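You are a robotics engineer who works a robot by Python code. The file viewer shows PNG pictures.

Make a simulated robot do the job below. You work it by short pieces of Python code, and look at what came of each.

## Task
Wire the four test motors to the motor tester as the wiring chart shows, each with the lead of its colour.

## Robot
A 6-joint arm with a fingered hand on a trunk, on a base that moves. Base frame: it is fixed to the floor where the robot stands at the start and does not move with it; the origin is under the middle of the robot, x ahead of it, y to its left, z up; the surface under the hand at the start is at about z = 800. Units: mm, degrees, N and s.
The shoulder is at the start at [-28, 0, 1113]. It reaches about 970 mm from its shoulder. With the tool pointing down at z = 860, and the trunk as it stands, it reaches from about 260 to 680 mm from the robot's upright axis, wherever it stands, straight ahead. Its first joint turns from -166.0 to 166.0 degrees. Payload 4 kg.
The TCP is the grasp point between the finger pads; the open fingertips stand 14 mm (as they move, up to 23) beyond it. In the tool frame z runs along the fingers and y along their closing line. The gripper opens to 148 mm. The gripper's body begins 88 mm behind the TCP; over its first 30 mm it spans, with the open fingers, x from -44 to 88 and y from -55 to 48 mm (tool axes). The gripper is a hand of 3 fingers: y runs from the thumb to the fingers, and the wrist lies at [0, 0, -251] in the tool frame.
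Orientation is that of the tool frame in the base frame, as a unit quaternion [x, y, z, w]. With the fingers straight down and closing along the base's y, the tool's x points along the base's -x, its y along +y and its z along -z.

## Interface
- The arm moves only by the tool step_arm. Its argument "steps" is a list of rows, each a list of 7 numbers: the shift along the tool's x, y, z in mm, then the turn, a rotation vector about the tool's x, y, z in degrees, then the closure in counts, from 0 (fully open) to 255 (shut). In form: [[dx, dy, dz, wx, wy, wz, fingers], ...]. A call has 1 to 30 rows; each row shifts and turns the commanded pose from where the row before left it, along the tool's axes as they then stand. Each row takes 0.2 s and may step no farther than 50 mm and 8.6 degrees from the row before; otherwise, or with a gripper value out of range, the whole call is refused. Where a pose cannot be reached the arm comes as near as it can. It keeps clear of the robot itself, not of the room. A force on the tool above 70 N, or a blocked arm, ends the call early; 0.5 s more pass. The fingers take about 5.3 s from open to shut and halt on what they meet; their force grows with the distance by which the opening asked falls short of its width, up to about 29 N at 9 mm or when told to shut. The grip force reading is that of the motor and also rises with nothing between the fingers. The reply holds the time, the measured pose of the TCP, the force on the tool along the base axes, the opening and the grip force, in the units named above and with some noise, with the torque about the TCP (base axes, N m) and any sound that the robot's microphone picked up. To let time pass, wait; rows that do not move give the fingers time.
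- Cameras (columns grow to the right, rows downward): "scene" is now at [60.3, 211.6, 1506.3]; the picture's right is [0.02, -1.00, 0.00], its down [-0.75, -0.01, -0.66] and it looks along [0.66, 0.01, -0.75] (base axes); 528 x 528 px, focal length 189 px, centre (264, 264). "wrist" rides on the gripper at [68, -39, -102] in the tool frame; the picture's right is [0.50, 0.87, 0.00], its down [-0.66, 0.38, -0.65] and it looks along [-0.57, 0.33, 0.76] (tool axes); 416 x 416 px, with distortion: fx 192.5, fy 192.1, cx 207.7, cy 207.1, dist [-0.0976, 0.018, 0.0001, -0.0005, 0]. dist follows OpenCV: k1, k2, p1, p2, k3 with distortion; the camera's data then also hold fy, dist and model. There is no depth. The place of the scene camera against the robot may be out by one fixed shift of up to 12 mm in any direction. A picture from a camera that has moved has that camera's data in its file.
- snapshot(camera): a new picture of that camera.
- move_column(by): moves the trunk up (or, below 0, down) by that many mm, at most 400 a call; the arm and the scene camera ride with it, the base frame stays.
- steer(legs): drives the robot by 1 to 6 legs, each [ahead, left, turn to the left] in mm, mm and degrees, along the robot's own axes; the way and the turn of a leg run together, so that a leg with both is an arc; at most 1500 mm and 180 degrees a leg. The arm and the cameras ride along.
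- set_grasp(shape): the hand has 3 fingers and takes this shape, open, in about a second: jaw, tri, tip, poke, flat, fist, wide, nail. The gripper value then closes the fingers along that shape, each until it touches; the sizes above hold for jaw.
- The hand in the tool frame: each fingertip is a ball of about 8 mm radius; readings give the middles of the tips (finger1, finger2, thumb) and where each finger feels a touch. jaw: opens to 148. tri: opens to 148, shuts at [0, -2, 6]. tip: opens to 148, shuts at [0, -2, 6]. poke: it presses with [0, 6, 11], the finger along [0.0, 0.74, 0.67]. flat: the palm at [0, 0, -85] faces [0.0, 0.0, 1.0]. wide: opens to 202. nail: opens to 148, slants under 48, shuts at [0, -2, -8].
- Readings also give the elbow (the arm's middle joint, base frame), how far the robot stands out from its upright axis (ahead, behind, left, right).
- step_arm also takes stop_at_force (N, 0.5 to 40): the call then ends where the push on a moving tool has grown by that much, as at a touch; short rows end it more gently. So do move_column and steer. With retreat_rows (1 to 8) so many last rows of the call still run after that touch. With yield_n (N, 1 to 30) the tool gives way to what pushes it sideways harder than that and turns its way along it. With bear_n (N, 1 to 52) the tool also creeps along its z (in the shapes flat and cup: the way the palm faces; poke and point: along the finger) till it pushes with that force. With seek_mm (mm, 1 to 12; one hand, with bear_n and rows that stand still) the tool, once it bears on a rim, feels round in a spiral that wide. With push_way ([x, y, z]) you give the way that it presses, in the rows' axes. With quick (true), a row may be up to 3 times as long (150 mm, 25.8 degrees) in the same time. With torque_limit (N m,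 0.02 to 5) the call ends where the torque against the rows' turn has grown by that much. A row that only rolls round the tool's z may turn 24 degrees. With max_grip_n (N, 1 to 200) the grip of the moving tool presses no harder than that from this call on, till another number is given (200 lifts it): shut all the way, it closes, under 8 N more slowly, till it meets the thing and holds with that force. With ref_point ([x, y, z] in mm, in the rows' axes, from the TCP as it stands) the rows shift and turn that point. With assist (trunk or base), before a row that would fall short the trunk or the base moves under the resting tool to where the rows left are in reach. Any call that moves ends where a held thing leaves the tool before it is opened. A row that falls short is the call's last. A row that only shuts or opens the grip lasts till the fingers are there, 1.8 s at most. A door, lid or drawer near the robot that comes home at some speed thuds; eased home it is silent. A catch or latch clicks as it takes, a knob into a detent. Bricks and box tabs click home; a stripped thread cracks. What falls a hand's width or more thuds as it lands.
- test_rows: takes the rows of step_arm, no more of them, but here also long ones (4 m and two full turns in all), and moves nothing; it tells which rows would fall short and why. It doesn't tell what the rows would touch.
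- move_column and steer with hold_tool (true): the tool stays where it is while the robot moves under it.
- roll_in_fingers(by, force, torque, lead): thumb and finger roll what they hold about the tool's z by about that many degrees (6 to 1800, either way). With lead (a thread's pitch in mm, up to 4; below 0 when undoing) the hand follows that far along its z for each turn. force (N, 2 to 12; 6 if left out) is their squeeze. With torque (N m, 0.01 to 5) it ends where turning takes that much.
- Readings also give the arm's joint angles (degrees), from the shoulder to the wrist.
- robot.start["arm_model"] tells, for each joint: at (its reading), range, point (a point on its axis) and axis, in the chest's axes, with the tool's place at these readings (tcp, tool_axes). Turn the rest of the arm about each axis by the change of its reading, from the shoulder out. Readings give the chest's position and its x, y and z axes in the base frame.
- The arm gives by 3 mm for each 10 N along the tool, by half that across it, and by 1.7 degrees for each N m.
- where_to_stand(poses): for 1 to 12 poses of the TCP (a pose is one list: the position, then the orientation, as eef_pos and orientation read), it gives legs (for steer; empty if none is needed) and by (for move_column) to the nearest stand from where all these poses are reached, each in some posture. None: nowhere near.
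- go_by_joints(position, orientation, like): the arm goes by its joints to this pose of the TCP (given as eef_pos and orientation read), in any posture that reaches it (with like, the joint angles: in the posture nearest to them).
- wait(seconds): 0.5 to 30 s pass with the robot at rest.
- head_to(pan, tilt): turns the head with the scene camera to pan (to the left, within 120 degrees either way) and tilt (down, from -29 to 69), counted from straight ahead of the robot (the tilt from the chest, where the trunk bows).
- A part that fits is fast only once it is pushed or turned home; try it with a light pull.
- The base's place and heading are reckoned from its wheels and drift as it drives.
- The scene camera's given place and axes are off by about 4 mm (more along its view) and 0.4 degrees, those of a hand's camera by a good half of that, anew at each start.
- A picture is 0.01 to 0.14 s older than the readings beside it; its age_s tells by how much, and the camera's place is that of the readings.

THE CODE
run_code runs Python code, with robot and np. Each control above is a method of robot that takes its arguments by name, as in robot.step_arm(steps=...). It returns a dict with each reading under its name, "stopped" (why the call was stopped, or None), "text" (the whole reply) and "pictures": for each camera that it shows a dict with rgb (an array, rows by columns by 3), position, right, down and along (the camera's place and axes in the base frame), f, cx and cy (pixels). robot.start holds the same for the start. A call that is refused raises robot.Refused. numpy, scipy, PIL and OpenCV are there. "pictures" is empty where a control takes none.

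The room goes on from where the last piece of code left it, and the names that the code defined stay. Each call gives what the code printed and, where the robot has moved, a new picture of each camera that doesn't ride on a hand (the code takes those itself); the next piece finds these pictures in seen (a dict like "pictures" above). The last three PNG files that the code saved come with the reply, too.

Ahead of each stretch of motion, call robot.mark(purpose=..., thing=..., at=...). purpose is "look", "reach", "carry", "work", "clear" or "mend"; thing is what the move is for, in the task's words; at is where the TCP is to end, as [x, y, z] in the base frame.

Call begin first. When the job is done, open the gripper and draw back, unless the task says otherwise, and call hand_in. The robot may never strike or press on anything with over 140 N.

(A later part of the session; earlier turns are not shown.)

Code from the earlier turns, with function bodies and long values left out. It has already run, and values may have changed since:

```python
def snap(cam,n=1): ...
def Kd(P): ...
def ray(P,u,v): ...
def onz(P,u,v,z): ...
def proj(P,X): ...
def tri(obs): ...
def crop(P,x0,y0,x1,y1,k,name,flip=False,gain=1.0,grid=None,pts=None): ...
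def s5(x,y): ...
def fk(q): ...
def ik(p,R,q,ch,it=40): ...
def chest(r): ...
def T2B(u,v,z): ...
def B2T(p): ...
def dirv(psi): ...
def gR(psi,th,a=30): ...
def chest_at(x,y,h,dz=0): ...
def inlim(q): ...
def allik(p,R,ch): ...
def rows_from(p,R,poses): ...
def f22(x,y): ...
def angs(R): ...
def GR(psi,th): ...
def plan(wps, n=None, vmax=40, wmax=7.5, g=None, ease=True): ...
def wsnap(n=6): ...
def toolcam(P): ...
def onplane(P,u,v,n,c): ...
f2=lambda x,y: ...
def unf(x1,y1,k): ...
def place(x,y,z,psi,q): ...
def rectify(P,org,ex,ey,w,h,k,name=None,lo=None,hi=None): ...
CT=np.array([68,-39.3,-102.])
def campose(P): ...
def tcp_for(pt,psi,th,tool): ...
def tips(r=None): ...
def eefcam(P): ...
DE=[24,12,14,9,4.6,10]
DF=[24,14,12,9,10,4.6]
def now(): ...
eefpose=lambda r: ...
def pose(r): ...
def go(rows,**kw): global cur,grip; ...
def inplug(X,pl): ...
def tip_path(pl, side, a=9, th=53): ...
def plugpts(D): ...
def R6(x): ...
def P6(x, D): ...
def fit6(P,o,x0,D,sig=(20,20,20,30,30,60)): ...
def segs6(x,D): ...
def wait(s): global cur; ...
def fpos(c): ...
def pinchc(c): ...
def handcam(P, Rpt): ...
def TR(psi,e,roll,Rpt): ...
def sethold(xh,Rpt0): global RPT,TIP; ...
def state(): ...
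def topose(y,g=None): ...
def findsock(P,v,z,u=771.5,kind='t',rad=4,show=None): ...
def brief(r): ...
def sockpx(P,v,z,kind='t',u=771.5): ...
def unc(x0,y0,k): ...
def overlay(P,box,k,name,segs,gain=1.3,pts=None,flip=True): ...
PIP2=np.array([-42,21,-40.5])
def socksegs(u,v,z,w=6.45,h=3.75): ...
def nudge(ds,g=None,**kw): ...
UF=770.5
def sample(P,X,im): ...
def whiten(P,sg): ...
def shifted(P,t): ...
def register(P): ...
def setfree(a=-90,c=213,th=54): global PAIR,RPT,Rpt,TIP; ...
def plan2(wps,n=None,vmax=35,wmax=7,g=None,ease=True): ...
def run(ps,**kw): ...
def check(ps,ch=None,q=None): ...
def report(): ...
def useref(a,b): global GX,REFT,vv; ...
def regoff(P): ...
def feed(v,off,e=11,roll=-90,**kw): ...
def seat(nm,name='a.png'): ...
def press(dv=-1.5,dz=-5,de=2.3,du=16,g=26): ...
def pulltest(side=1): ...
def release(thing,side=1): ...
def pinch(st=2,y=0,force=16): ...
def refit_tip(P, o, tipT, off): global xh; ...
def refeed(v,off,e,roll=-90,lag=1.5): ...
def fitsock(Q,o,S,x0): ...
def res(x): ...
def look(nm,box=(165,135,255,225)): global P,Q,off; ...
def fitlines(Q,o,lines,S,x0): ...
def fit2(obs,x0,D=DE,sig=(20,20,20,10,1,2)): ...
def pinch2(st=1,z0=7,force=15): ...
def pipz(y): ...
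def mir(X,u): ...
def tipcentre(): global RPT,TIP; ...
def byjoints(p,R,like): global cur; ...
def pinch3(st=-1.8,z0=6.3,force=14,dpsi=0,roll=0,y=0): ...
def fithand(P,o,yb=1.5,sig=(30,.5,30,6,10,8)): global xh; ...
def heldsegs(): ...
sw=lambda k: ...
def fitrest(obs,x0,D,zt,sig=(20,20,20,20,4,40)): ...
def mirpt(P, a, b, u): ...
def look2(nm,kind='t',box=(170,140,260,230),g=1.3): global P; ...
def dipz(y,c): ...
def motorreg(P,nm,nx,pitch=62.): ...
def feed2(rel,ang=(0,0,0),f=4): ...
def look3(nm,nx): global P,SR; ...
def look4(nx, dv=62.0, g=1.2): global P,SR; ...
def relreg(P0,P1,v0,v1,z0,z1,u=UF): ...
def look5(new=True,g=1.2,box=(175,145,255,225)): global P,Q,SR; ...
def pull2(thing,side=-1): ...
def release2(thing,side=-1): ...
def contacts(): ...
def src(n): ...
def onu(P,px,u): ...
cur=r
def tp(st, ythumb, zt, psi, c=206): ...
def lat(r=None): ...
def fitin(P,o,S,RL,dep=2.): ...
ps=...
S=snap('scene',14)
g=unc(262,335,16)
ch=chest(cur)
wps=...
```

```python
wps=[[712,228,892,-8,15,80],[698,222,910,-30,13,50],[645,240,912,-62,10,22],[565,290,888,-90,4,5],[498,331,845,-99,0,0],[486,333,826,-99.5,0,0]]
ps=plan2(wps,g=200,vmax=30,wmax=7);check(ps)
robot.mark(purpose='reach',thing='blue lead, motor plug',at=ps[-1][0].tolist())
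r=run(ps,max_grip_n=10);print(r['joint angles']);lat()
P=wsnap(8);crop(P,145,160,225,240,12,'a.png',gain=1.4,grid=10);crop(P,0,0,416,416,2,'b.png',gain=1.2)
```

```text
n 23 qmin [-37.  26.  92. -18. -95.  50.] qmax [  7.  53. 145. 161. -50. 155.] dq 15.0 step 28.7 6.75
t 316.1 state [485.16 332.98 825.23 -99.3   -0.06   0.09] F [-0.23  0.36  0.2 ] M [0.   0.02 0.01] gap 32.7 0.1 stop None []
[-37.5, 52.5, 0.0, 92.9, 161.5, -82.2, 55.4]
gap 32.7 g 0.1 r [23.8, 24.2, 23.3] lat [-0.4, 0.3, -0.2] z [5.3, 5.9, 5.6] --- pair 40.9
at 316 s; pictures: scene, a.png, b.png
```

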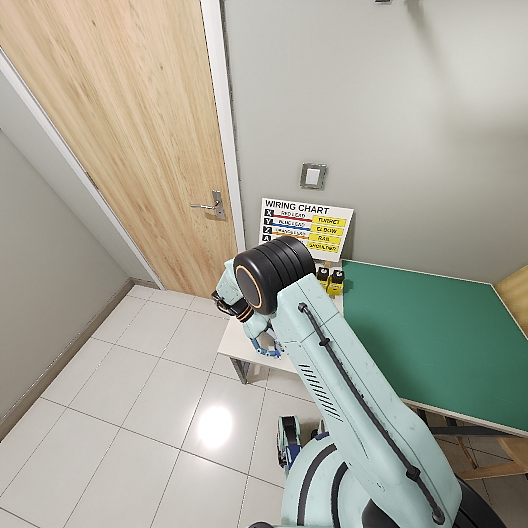

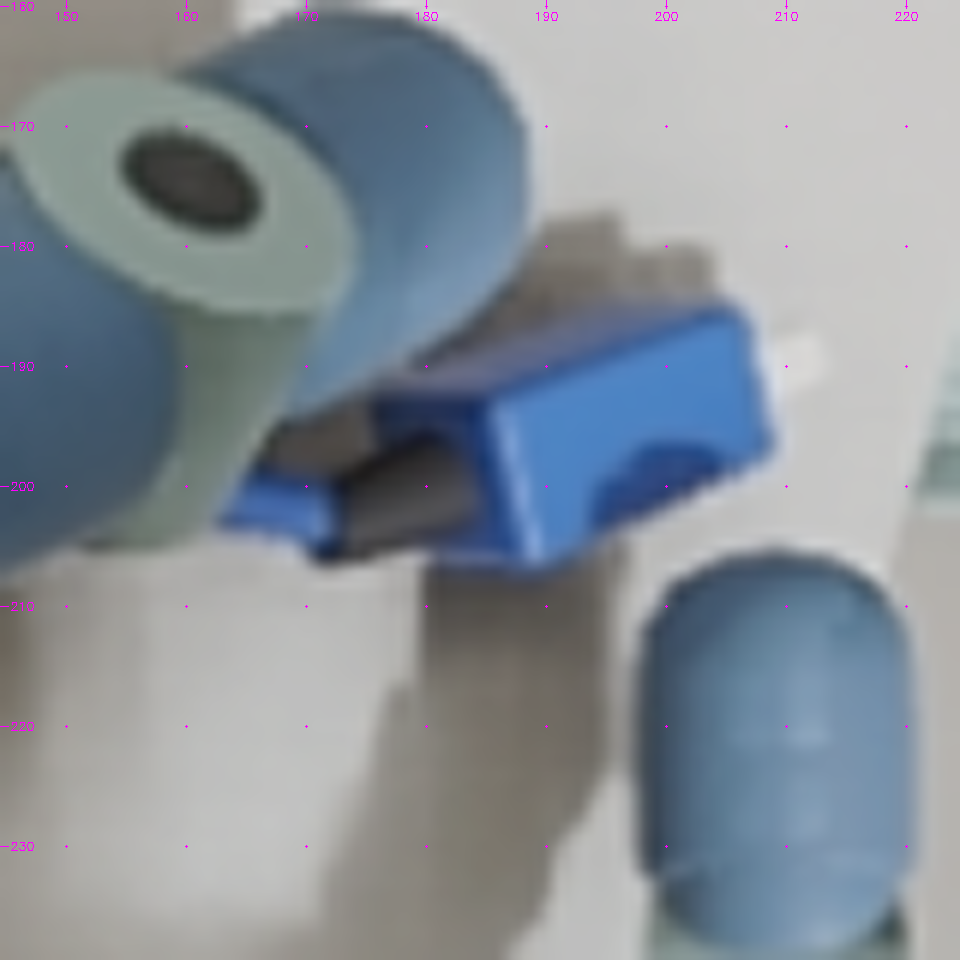

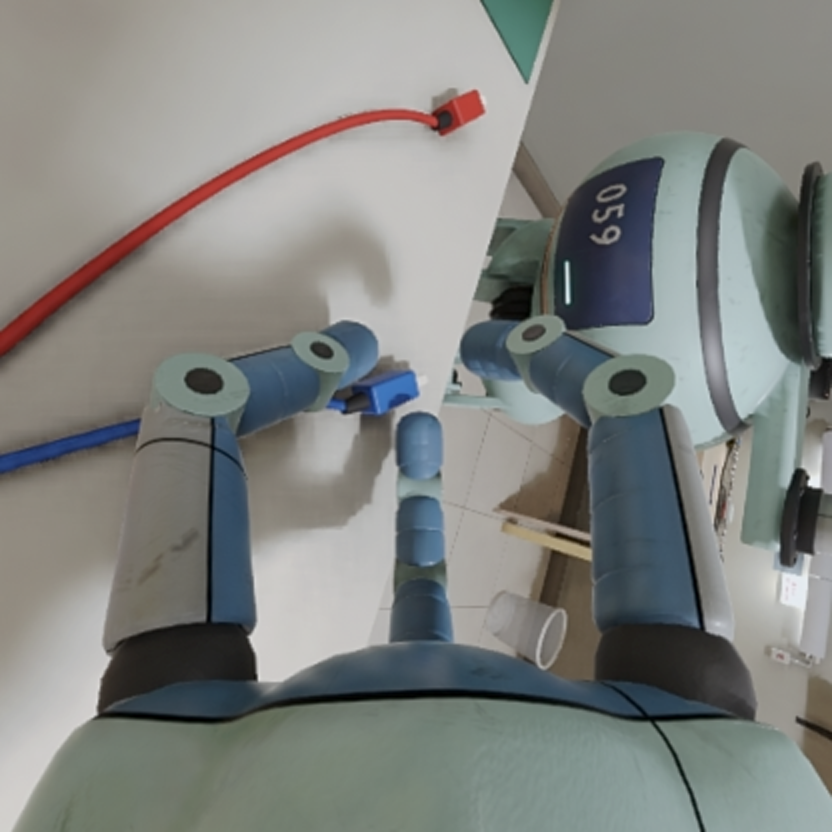

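```python
f=unc(145,160,12)
o={'tFL':f(742,303),'tFR':f(782,458),'tRL':f(500,400),'tRR':f(540,577),'bRL':f(365,393),'mL':f(815,328),'mR':f(830,380),'rel':f(328,523)}
x=fitrest([(P,o)],np.r_[T2B(486,334,805),-130,0,0],DE,798,sig=(20,20,20,20,8,40))
x1=fitrest([(P,o)],np.r_[T2B(486,334,805),-130,0,0],DF,798,sig=(20,20,20,20,8,40))
x2=fit2([(P,o)],np.r_[T2B(486,334,805),-130,0,0],DE,sig=(20,20,20,20,8,40))
overlay(P,(145,160,225,240),12,'a.png',segs6(x,DE),flip=False)
print([B2T(onz(P,*(np.array(q)/2-.25),800.5)).round() for q in [(330,404),(135,428),(70,445),(5,463)]])
crop(P,205,33,255,78,20,'b.png',gain=1.3,grid=5);Pred=P
```

```text
fit [481.38 334.62 806.2 ] [-129.47    3.01   -0.03] maxres 0.5885528414996486
fit [478.92 334.01 803.86] [-128.52   -0.79   -0.24] maxres 3.4369899605670184
fit [480.27 334.24 804.72] [-129.31    2.35   -0.1 ] sd [1.19 0.72 1.75 0.53 1.07 1.4 ] maxres 0.5254087544449817
[array([492., 341., 800.]), array([550., 370., 800.]), array([562., 379., 800.]), array([573., 387., 800.])]
at 316 s; pictures: a.png, b.png
```

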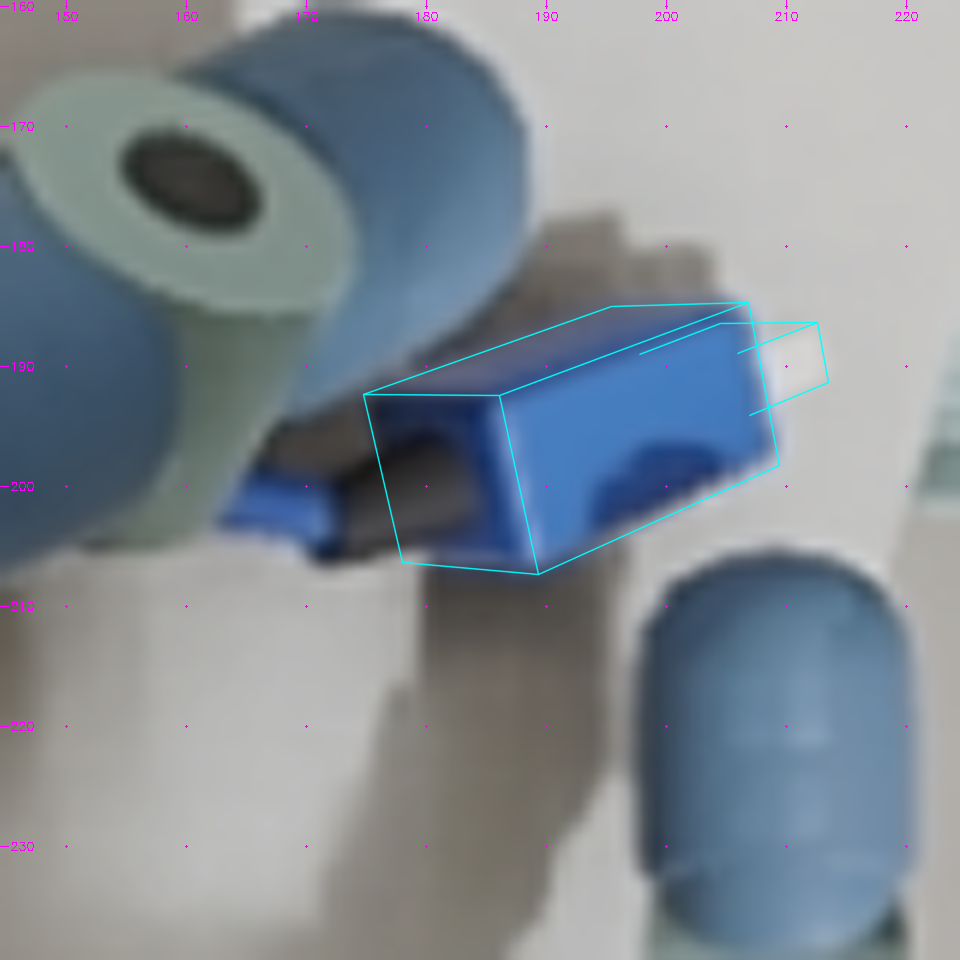

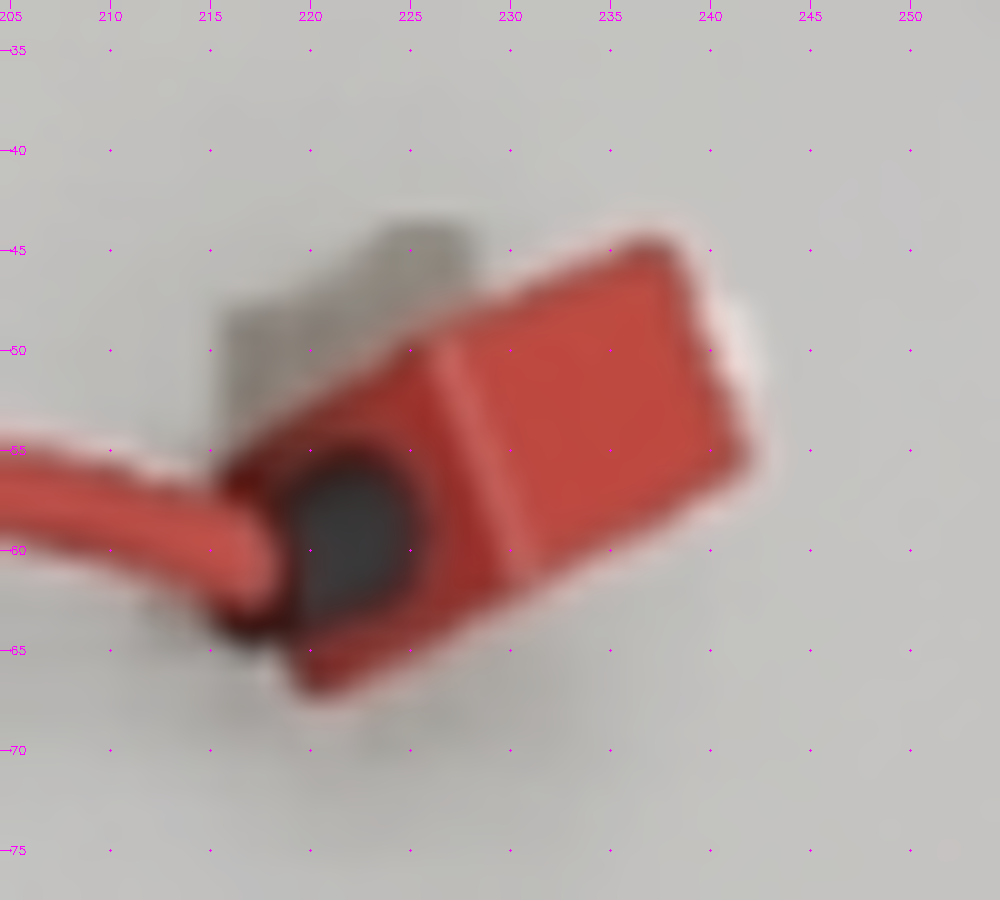

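```python
g=unc(205,33,20)
ored={'tFL':g(668,222),'tFR':g(765,467),'tRL':g(428,335),'tRR':g(528,592),'bRL':g(205,478),'bRR':g(305,715),'rel':g(250,568)}
xred=fitrest([(Pred,ored)],np.r_[T2B(490,196,805),-102,0,0],DE,798,sig=(20,20,20,20,3,40))
_=fitrest([(Pred,ored)],np.r_[T2B(490,196,805),-102,0,0],DF,798,sig=(20,20,20,20,3,40))
DH=DE;pl=np.r_[T2B(480.8,334.4,798),-129.4]
hf=np.r_[place(*pl,(5,0,0)),-99.5]   # frame of the hand's heading
def hp(st,y,z,e=0,ro=0): return [*B2T(place(*hf,(st,y,z))),hf[3],e,ro]
ps=[topose(y,c) for y,c in [(hp(-3,5.5,24),200),(hp(-.5,3.5,19.5),200),(hp(0,3.2,15.5),200),(hp(0,3.6,13),200),(hp(0,5,11.8),206),(hp(0,6,10.8),212),(hp(0,6.3,10),218),(hp(0,6.3,9.7),218)]]
check(ps);r=run(ps,max_grip_n=10);report();lat()
P=wsnap(8);crop(P,160,150,230,220,14,'a.png',gain=1.4,grid=5);crop(P,0,0,416,416,2,'b.png',gain=1.2)
```

```text
fit [490.11 192.84 805.09] [-105.78   -0.06   -1.17] maxres 0.6488898553440521
fit [489.36 191.36 804.28] [-106.21   -1.29   -3.09] maxres 2.0114808421490125
n 8 qmin [-38.  53.  93. 161. -82.  56.] qmax [-37.  55.  93. 162. -80.  56.] dq 1.0 step 5.5 0.22
t 318.3 state [481.22 328.69 807.33 -99.41   0.08   0.13] F [-0.56 -0.7  -1.2 ] M [-0.01 -0.01 -0.01] gap 21.1 0.1 stop None []
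tips [[17.3, 14.0, 32.5], [11.5, -8.6, 10.6], [-4.5, 18.7, 10.5]] F [ 0.9  0.2 -1.2]
gap 21.1 g 0.1 r [18.1, 18.2, 18.6] lat [-1.1, 0.1, -0.2] z [5.8, 5.4, 5.4] --- pair 31.7
at 318 s; pictures: scene, a.png, b.png
```

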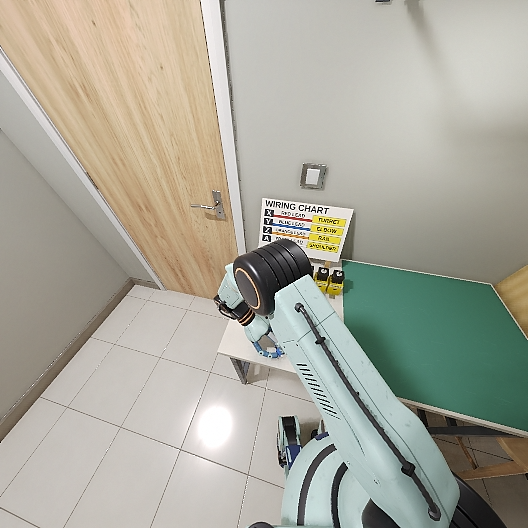

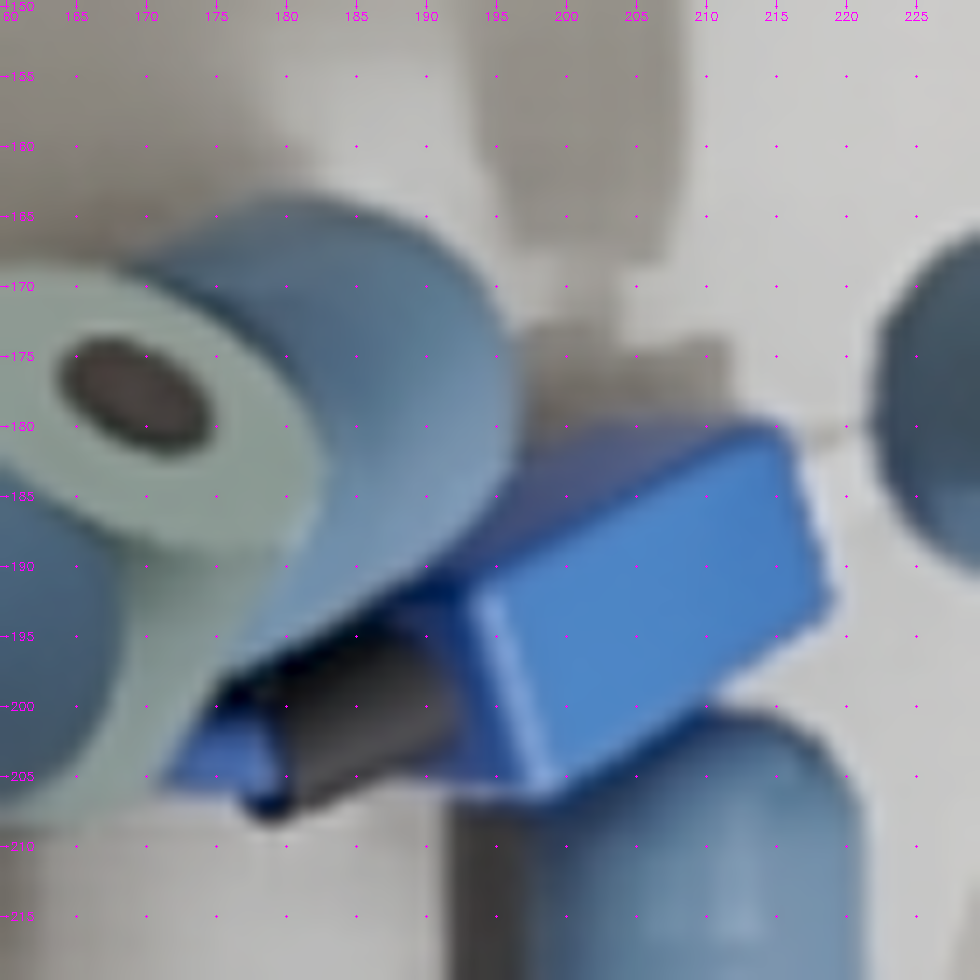

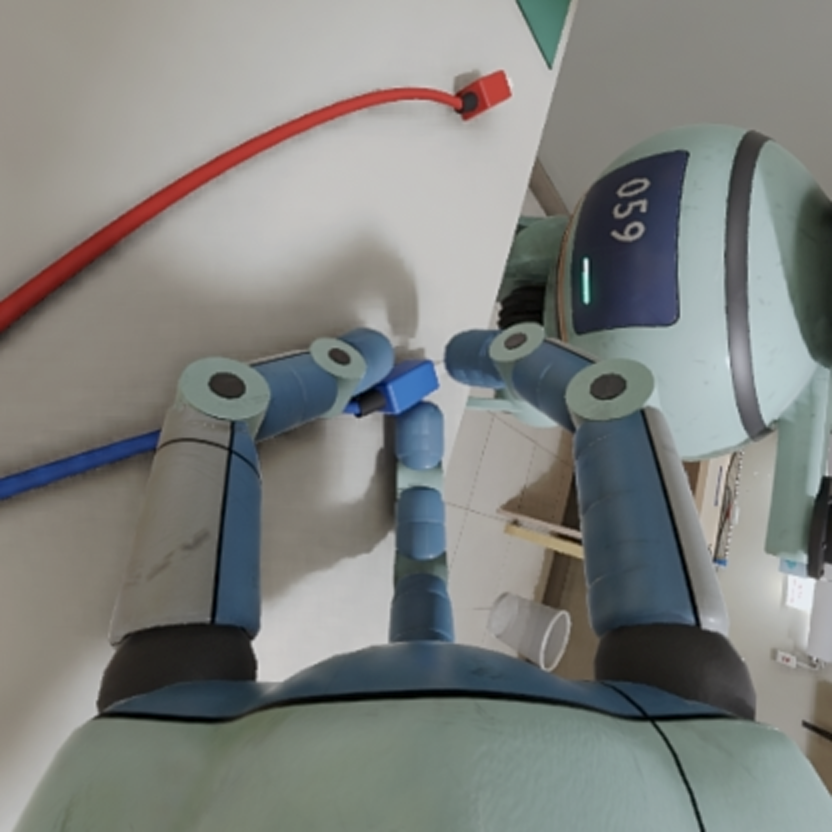

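```python
f=unc(160,150,14)
o={'tFL':f(783,415),'tFR':f(842,608),'tRL':f(478,592),'tRR':f(540,812),'bFL':f(600,420),'rel':f(268,770)}
x=fitrest([(P,o)],np.r_[T2B(486,334,805),-125,0,0],DE,798,sig=(20,20,20,20,3,40))
print(inplug(tips(),np.r_[x[:3],x[3]]))
overlay(P,(160,150,230,220),14,'a.png',segs6(x,DE),flip=False)
```

```text
fit [484.2  331.48 805.64] [-122.32    1.59    0.73] maxres 0.6686117662476079
[[ 19.2    7.33  24.82]
 [ 10.62 -14.45   2.98]
 [ -1.87  14.69   2.82]]
at 318 s; pictures: a.png
```

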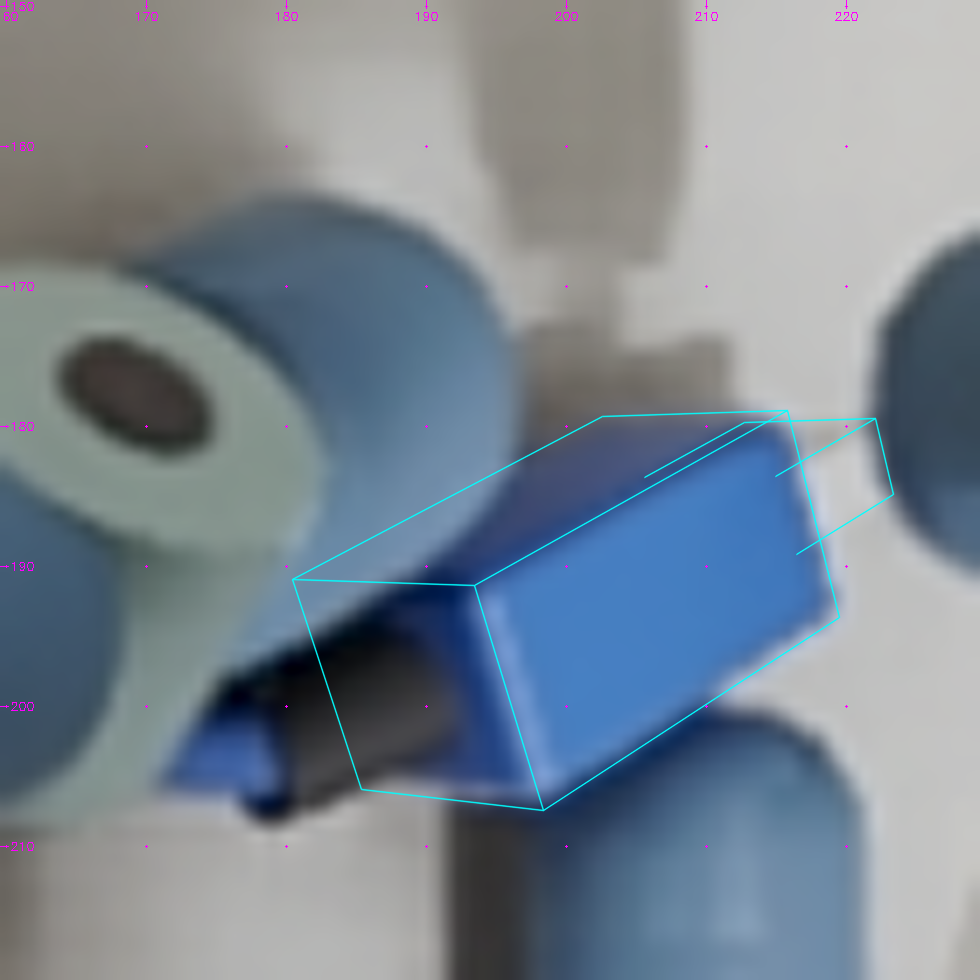

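```python
pl=np.r_[x[0],x[1],798,x[3]];s=state();d=B2T(dirv(x[3]))
ps=[topose(s+np.r_[d*a+[0,0,z],0,0,ro],c) for a,z,ro,c in [(1,-.3,.5,218),(1.2,-1.2,1,224),(1.2,-1.9,1.5,230),(1.2,-2.4,1.5,255),(1.2,-2.4,1.5,255)]]
check(ps);r=run(ps,max_grip_n=12);report();lat()
P=wsnap(8);crop(P,165,145,235,215,14,'a.png',gain=1.,grid=5)
```

```text
n 5 qmin [-38.  54.  93. 161. -80.  57.] qmax [-37.  55.  93. 161. -80.  58.] dq 1.0 step 1.1 0.50
t 320.0 state [480.69 328.58 806.05 -99.32   0.19   1.13] F [-1.25  0.37  0.6 ] M [0.05 0.01 0.01] gap 17.0 8.8 stop None []
tips [[10.1, 2.5, 24.8], [11.0, -10.2, 13.1], [1.1, 11.2, 12.6]] F [ 0.6 -1.2  0.6]
  touch 0 [17.9 -0.1 16.7] rel [ 7.8 -2.6 -8.2]
  touch 1 [ 9.9 -5.1 13.1] rel [-1.   5.1  0. ]
  touch 2 [ 2.5  5.8 11.5] rel [ 1.4 -5.5 -1.1]
gap 17.0 g 8.8 r [6.8, 12.3, 13.7] lat [-0.9, -1.3, 0.7] z [1.0, 4.4, 4.4] xxx pair 23.6
at 320 s; pictures: scene, a.png
```

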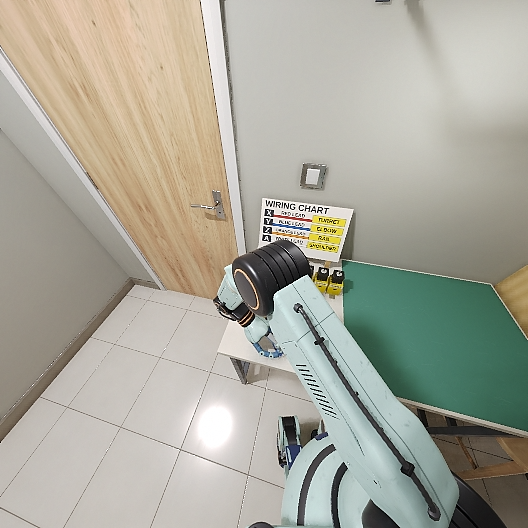

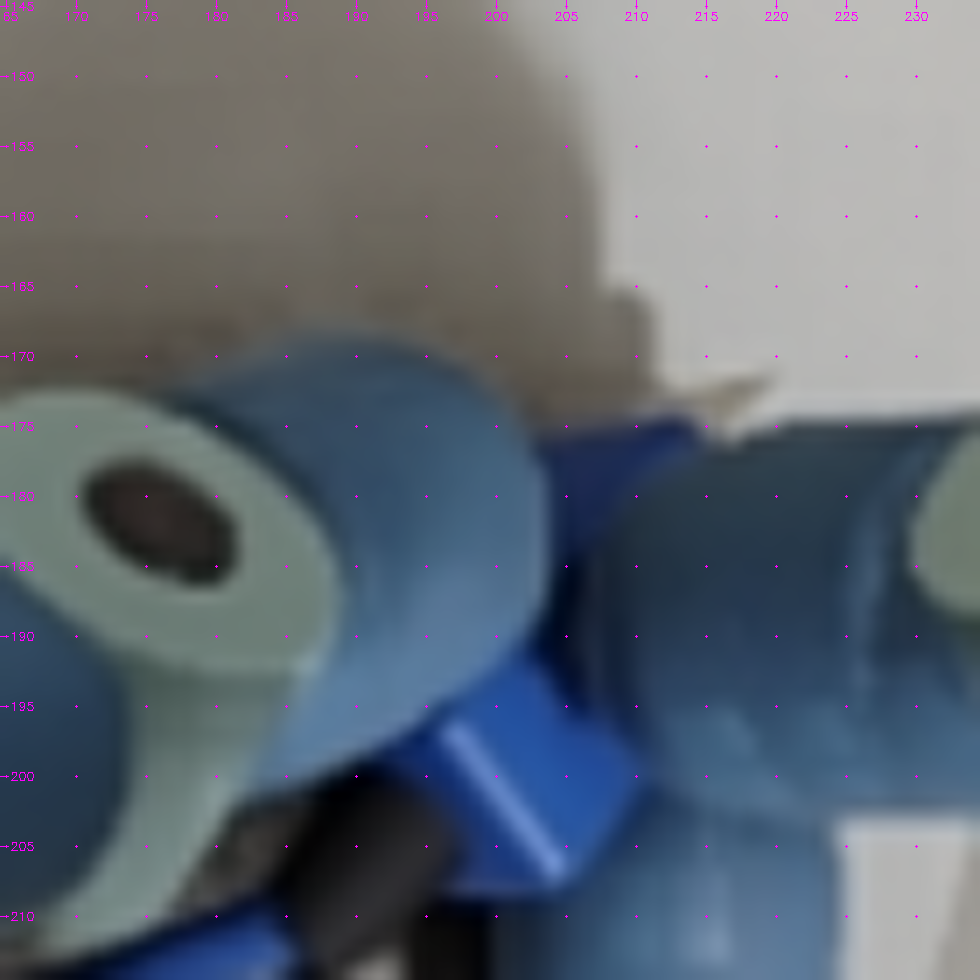

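```python
f=unc(165,145,14)
o={'tFL':f(698,412),'tRL':f(440,725),'tRR':f(562,897),'mL':f(782,372),'nL':f(660,392),'rel':f(297,932)}
for yb in (-1.5,1.5,0):
    fithand(P,o,yb=yb,sig=(30,.5,30,15,10,15));contacts();print(state())
overlay(P,(165,145,235,215),14,'a.png',heldsegs(),flip=False)
for e_,ro in ((22,90),(20,90),(18,92),(16,95),(14,95)):
    y=[UF+2,201.6,839.5,12,e_,ro];p,R,_=topose(y);print(e_,ro,'wrist',B2T(p-251*R[:,2]),'pip',pipz(y),ik(p,R,[10,60,0,130,-30,-100,155],chest(cur))[0].round())
```

```text
fit [ -4.88  -1.62 -11.78  -5.69   2.2   -1.38] sd [0.42 0.45 0.69 0.51 0.64 1.38] maxres 0.8013426106858788
tips [[4.8, 0.9, 4.9], [0.6, -11.3, -6.6], [-0.1, 12.2, -7.6]] touch [[10.9, -4.7, -3.2], [1.7, -6.3, -6.7], [-0.9, 6.6, -8.6]]
in plug: tips [[9.9, 2.7, 18.1], [7.4, -9.6, 6.2], [4.4, 13.8, 5.7]] touch [[16.8, -2.0, 10.2], [7.9, -4.4, 6.3], [4.1, 8.2, 4.5]]
[ 465.46  302.94  804.74 -104.97    2.5    -0.27]
fit [-6.84  0.73 -8.5  -6.98  3.87 -1.14] sd [0.41 0.44 0.68 0.49 0.61 1.33] maxres 1.219632250992305
tips [[4.8, 0.9, 4.9], [0.6, -11.3, -6.6], [-0.1, 12.2, -7.6]] touch [[10.9, -4.7, -3.2], [1.7, -6.3, -6.7], [-0.9, 6.6, -8.6]]
in plug: tips [[11.7, 1.0, 15.2], [9.8, -11.4, 3.3], [6.3, 11.9, 2.5]] touch [[19.0, -3.7, 7.6], [10.3, -6.3, 3.4], [6.2, 6.3, 1.4]]
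[ 467.69  304.31  807.09 -106.22    4.2    -0.03]
fit [ -5.87  -0.44 -10.13  -6.34   3.04  -1.26] sd [0.42 0.44 0.68 0.5  0.62 1.36] maxres 1.0074937105655977
tips [[4.8, 0.9, 4.9], [0.6, -11.3, -6.6], [-0.1, 12.2, -7.6]] touch [[10.9, -4.7, -3.2], [1.7, -6.3, -6.7], [-0.9, 6.6, -8.6]]
in plug: tips [[10.8, 1.8, 16.7], [8.6, -10.5, 4.7], [5.3, 12.8, 4.1]] touch [[17.9, -2.9, 8.9], [9.1, -5.4, 4.8], [5.2, 7.2, 3.0]]
[ 466.58  303.62  805.92 -105.6     3.36   -0.15]
22 90 wrist [543.45  55.05 905.55] pip [690.23 191.56 825.94] [ 19.  55.   0. 127. -40. -86. 155.]
20 90 wrist [541.28  55.05 897.52] pip [690.75 191.56 823.08] [ 19.  56.   0. 127. -40. -89. 154.]
18 92 wrist [537.82  56.   884.56] pip [691.27 193.08 819.93] [ 19.  58.   0. 126. -40. -93. 153.]
16 95 wrist [534.3   57.75 869.06] pip [691.9  195.38 816.73] [ 19.  61.   0. 125. -39. -97. 154.]
14 95 wrist [533.42  57.75 860.73] pip [692.74 195.38 813.93] [ 19.  62.   0. 124. -39. -99. 152.]
at 320 s; pictures: a.png
```

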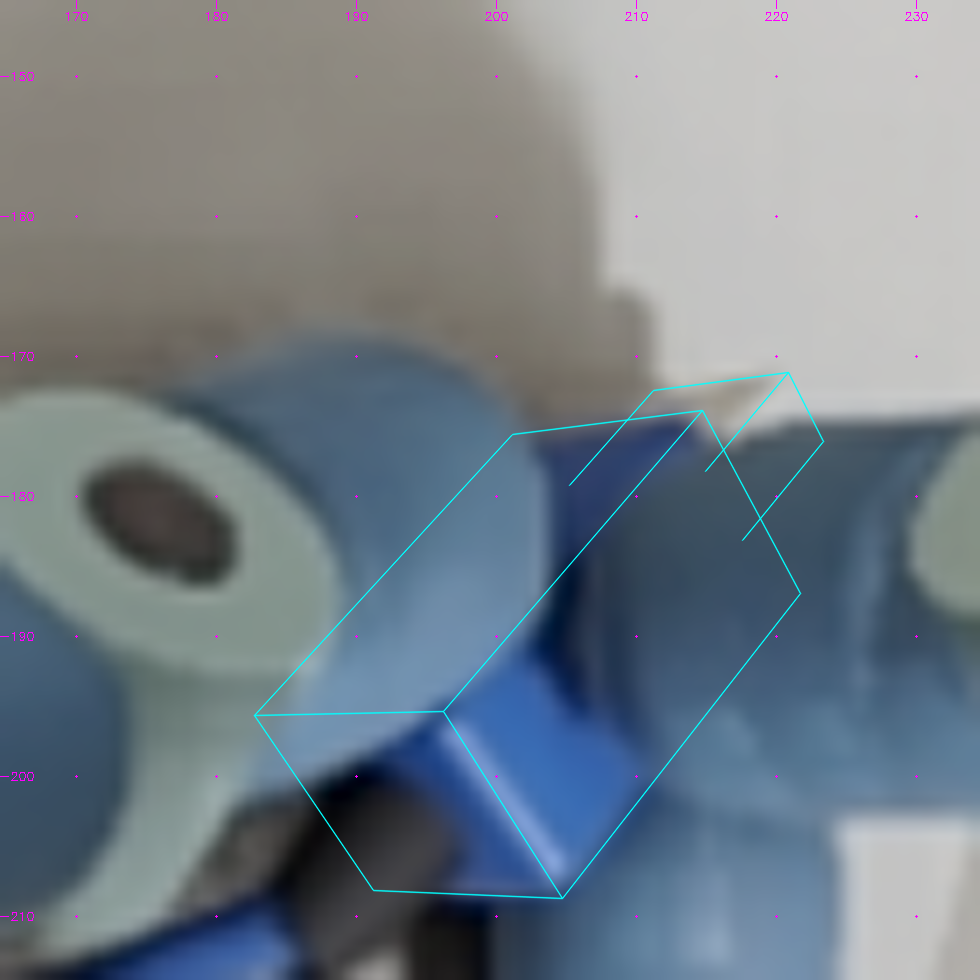

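```python
fithand(P,o,yb=.8,sig=(30,.5,30,15,10,15))
wps=[[472,298,830,-104,6,0],[530,245,868,-92,10,3],[615,190,888,-68,14,12],[693,175,895,-32,20,38],[736,193,880,-2,22,72],[750,200,858,10,17,88],[UF-11,201.6,846,12,14,91]]
ps=plan2(wps,g=255,vmax=24,wmax=6.5);check(ps)
for p,R,g_ in ps[::3]: print(B2T(p).round(),'wrist',B2T(p-251*R[:,2]).round(),'pip',B2T(p+R@PIP2).round(),'tpip',B2T(p+R@[0,-47,-40]).round(),'cam',B2T(p+R@CT).round())
robot.mark(purpose='carry',thing='blue lead, plug to ELBOW motor',at=ps[-1][0].tolist())
r=run(ps,max_grip_n=13);lat();print(r['joint angles'])
P=wsnap(8);crop(P,175,145,245,215,14,'a.png',gain=1.2,grid=5);crop(P,0,0,416,416,2,'b.png',gain=1.2)
S=snap('scene',8);crop(S,235,250,355,370,8,'c.png',gain=1.2)
```

```text
fit [-6.39  0.19 -9.26 -6.68  3.48 -1.19] sd [0.42 0.44 0.68 0.49 0.61 1.34] maxres 1.119916578202151
tips [[4.8, 0.9, 4.9], [0.6, -11.3, -6.6], [-0.1, 12.2, -7.6]] touch [[10.9, -4.7, -3.2], [1.7, -6.3, -6.7], [-0.9, 6.6, -8.6]]
n 26 qmin [-38.  23.  95. -40. -98.  52.] qmax [ 19.  60. 147. 160. -47. 148.] dq 15.0 step 23.2 6.47
[481. 326. 826.] wrist [549. 514. 977.] pip [461. 385. 829.] tpip [535. 354. 833.] cam [563. 356. 921.]
[509. 294. 869.] wrist [ 546.  481. 1032.] pip [482. 350. 874.] tpip [559. 329. 879.] cam [583. 329. 969.]
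[557. 251. 890.] wrist [ 545.  436. 1060.] pip [519. 300. 894.] tpip [598. 295. 905.] cam [615. 297. 996.]
[607. 214. 903.] wrist [ 528.  378. 1077.] pip [557. 251. 904.] tpip [633. 266. 924.] cam [ 639.  267. 1017.]
[644. 199. 909.] wrist [ 498.  311. 1080.] pip [586. 221. 905.] tpip [651. 252. 939.] cam [ 644.  241. 1031.]
[672. 187. 912.] wrist [ 481.  230. 1068.] pip [612. 197. 900.] tpip [662. 234. 951.] cam [ 644.  204. 1036.]
[694. 186. 906.] wrist [ 480.  157. 1034.] pip [635. 189. 887.] tpip [670. 220. 952.] cam [ 648.  166. 1024.]
[712. 190. 891.] wrist [497.  98. 981.] pip [655. 191. 868.] tpip [680. 205. 942.] cam [661. 131. 994.]
[728. 192. 860.] wrist [517.  60. 892.] pip [674. 193. 829.] tpip [689. 190. 908.] cam [673. 104. 937.]
t 323.9 state [707.06 176.52 893.4  -24.31  20.62  45.92] F [-0.94 -0.11  0.1 ] M [0.   0.   0.02] gap 15.1 13.3 stop None []
time_s: 323.9
eef_pos: [631.7, 323.0, 910.0]
orientation: [0.872, -0.165, 0.432, -0.162]
force: [-0.9, -0.3, 0.1]
moment: [0.0, 0.0, 0.02]
finger_gap: 15.1
finger_force: 13.3
shape: jaw
fingertips: [[3.3, 1.9, -0.5], [-12.1, 6.1, 4.5], [-0.1, -12.5, 5.0]]
touch: [[-0.7, 0.9, 7.6], [-8.3, 2.3, 5.4], [-2.6, -9.1, 3.8]]
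joint angles: [-6.3, 26.0, 0.0, 146.6, 21.2, -56.0, 120.5]
elbow: [403.0, 268.9, 1401.6]
out of reach, approached as far as the arm can: row 18 (row 18: joint 3 at its end (1 is at the shoulder); short by 2.0 mm and 3.0 degrees)
joints allow a turn about the tool's z of: [50.0, -290.0]
trunk travel left (down, up): [-264.0, 53.0]
robot x, y, heading: [218.2, 156.3, 24.7]
stands out: [467.0, 285.0, 332.0, 260.0]
chest position: [164.5, 135.0, 1117.0]
chest axes: [[0.9015, 0.4083, -0.1436], [-0.4126, 0.9109, 0.0003], [0.1309, 0.059, 0.9896]]
head pan, tilt: [1.1, 48.3]
gap 15.1 g 13.3 r [3.8, 13.5, 12.5] lat [-0.0, 0.8, -0.1] z [-0.5, 4.5, 5.0] xxx pair 22.1
[-6.3, 26.0, 0.0, 146.6, 21.2, -56.0, 120.5]
at 324 s; pictures: scene, a.png, b.png, c.png
```

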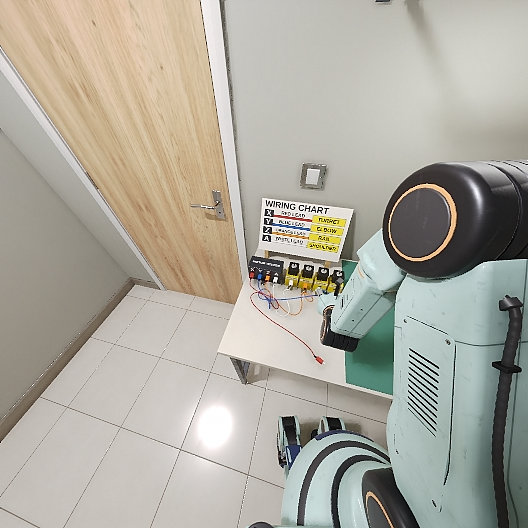

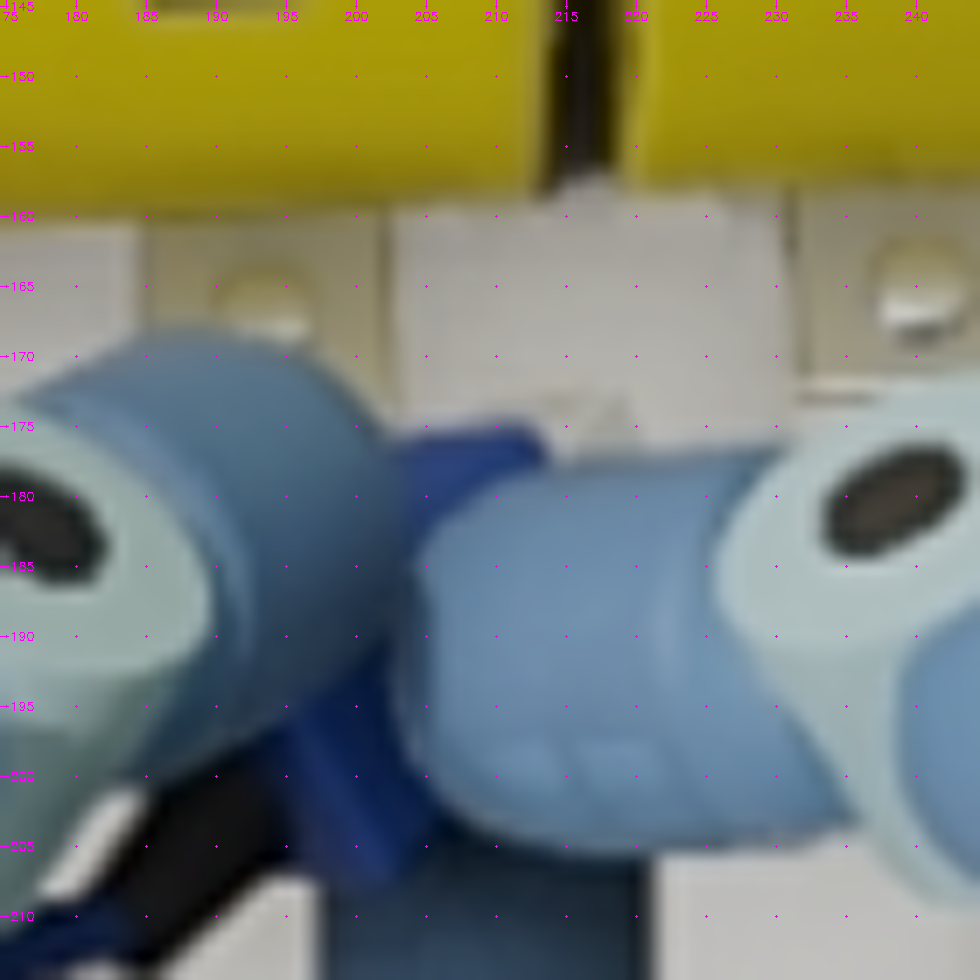

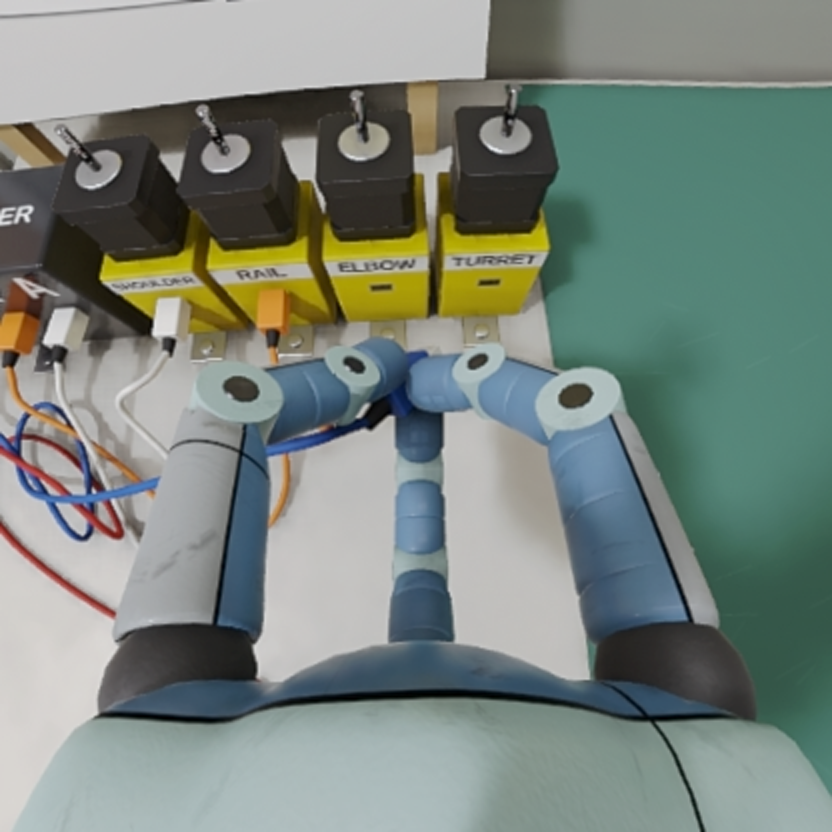

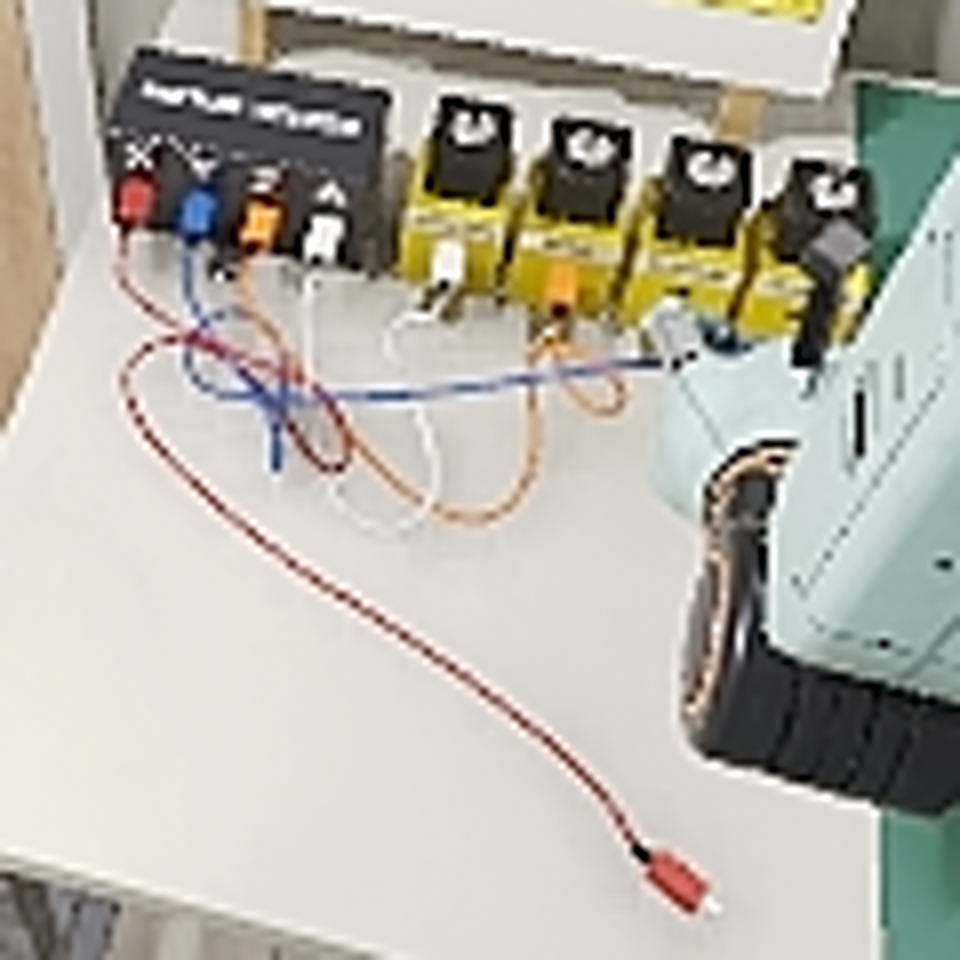

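```python
wps=[[722,182,888,-17,21,54],[738,193,877,-2,21,73],[750,200,858,10,17,88],[UF-11,201.6,846,12,14,91]]
ps=plan2(wps,g=255,vmax=24,wmax=6.5);check(ps)
r=run(ps);lat();print(r['joint angles'])
P=wsnap(8);crop(P,175,145,245,215,14,'a.png',gain=1.2,grid=5);crop(P,0,0,416,416,2,'b.png',gain=1.2)
S=snap('scene',8);crop(S,235,250,355,370,8,'c.png',gain=1.2)
SR=motorreg(P,'EL','TU')
```

```text
n 10 qmin [ -5.  27. 127. -40. -98. 123.] qmax [ 19.  60. 146.  17. -58. 148.] dq 9.0 step 12.9 6.06
t 326.7 state [760.22 202.45 845.99  11.99  13.9   90.88] F [-0.07  0.63 -0.1 ] M [-0.01  0.02 -0.02] gap 14.9 13.1 stop None []
gap 14.9 g 13.1 r [4.6, 11.6, 12.5] lat [-0.3, -0.1, -0.7] z [1.3, 4.4, 4.0] xxx pair 20.6
[19.1, 59.8, 0.0, 127.6, -39.5, -98.2, 147.8]
motorreg [771.55 203.86 839.55 141.86 838.74   0.73   0.95] [60.   62.62]
at 327 s; pictures: scene, a.png, b.png, c.png
```

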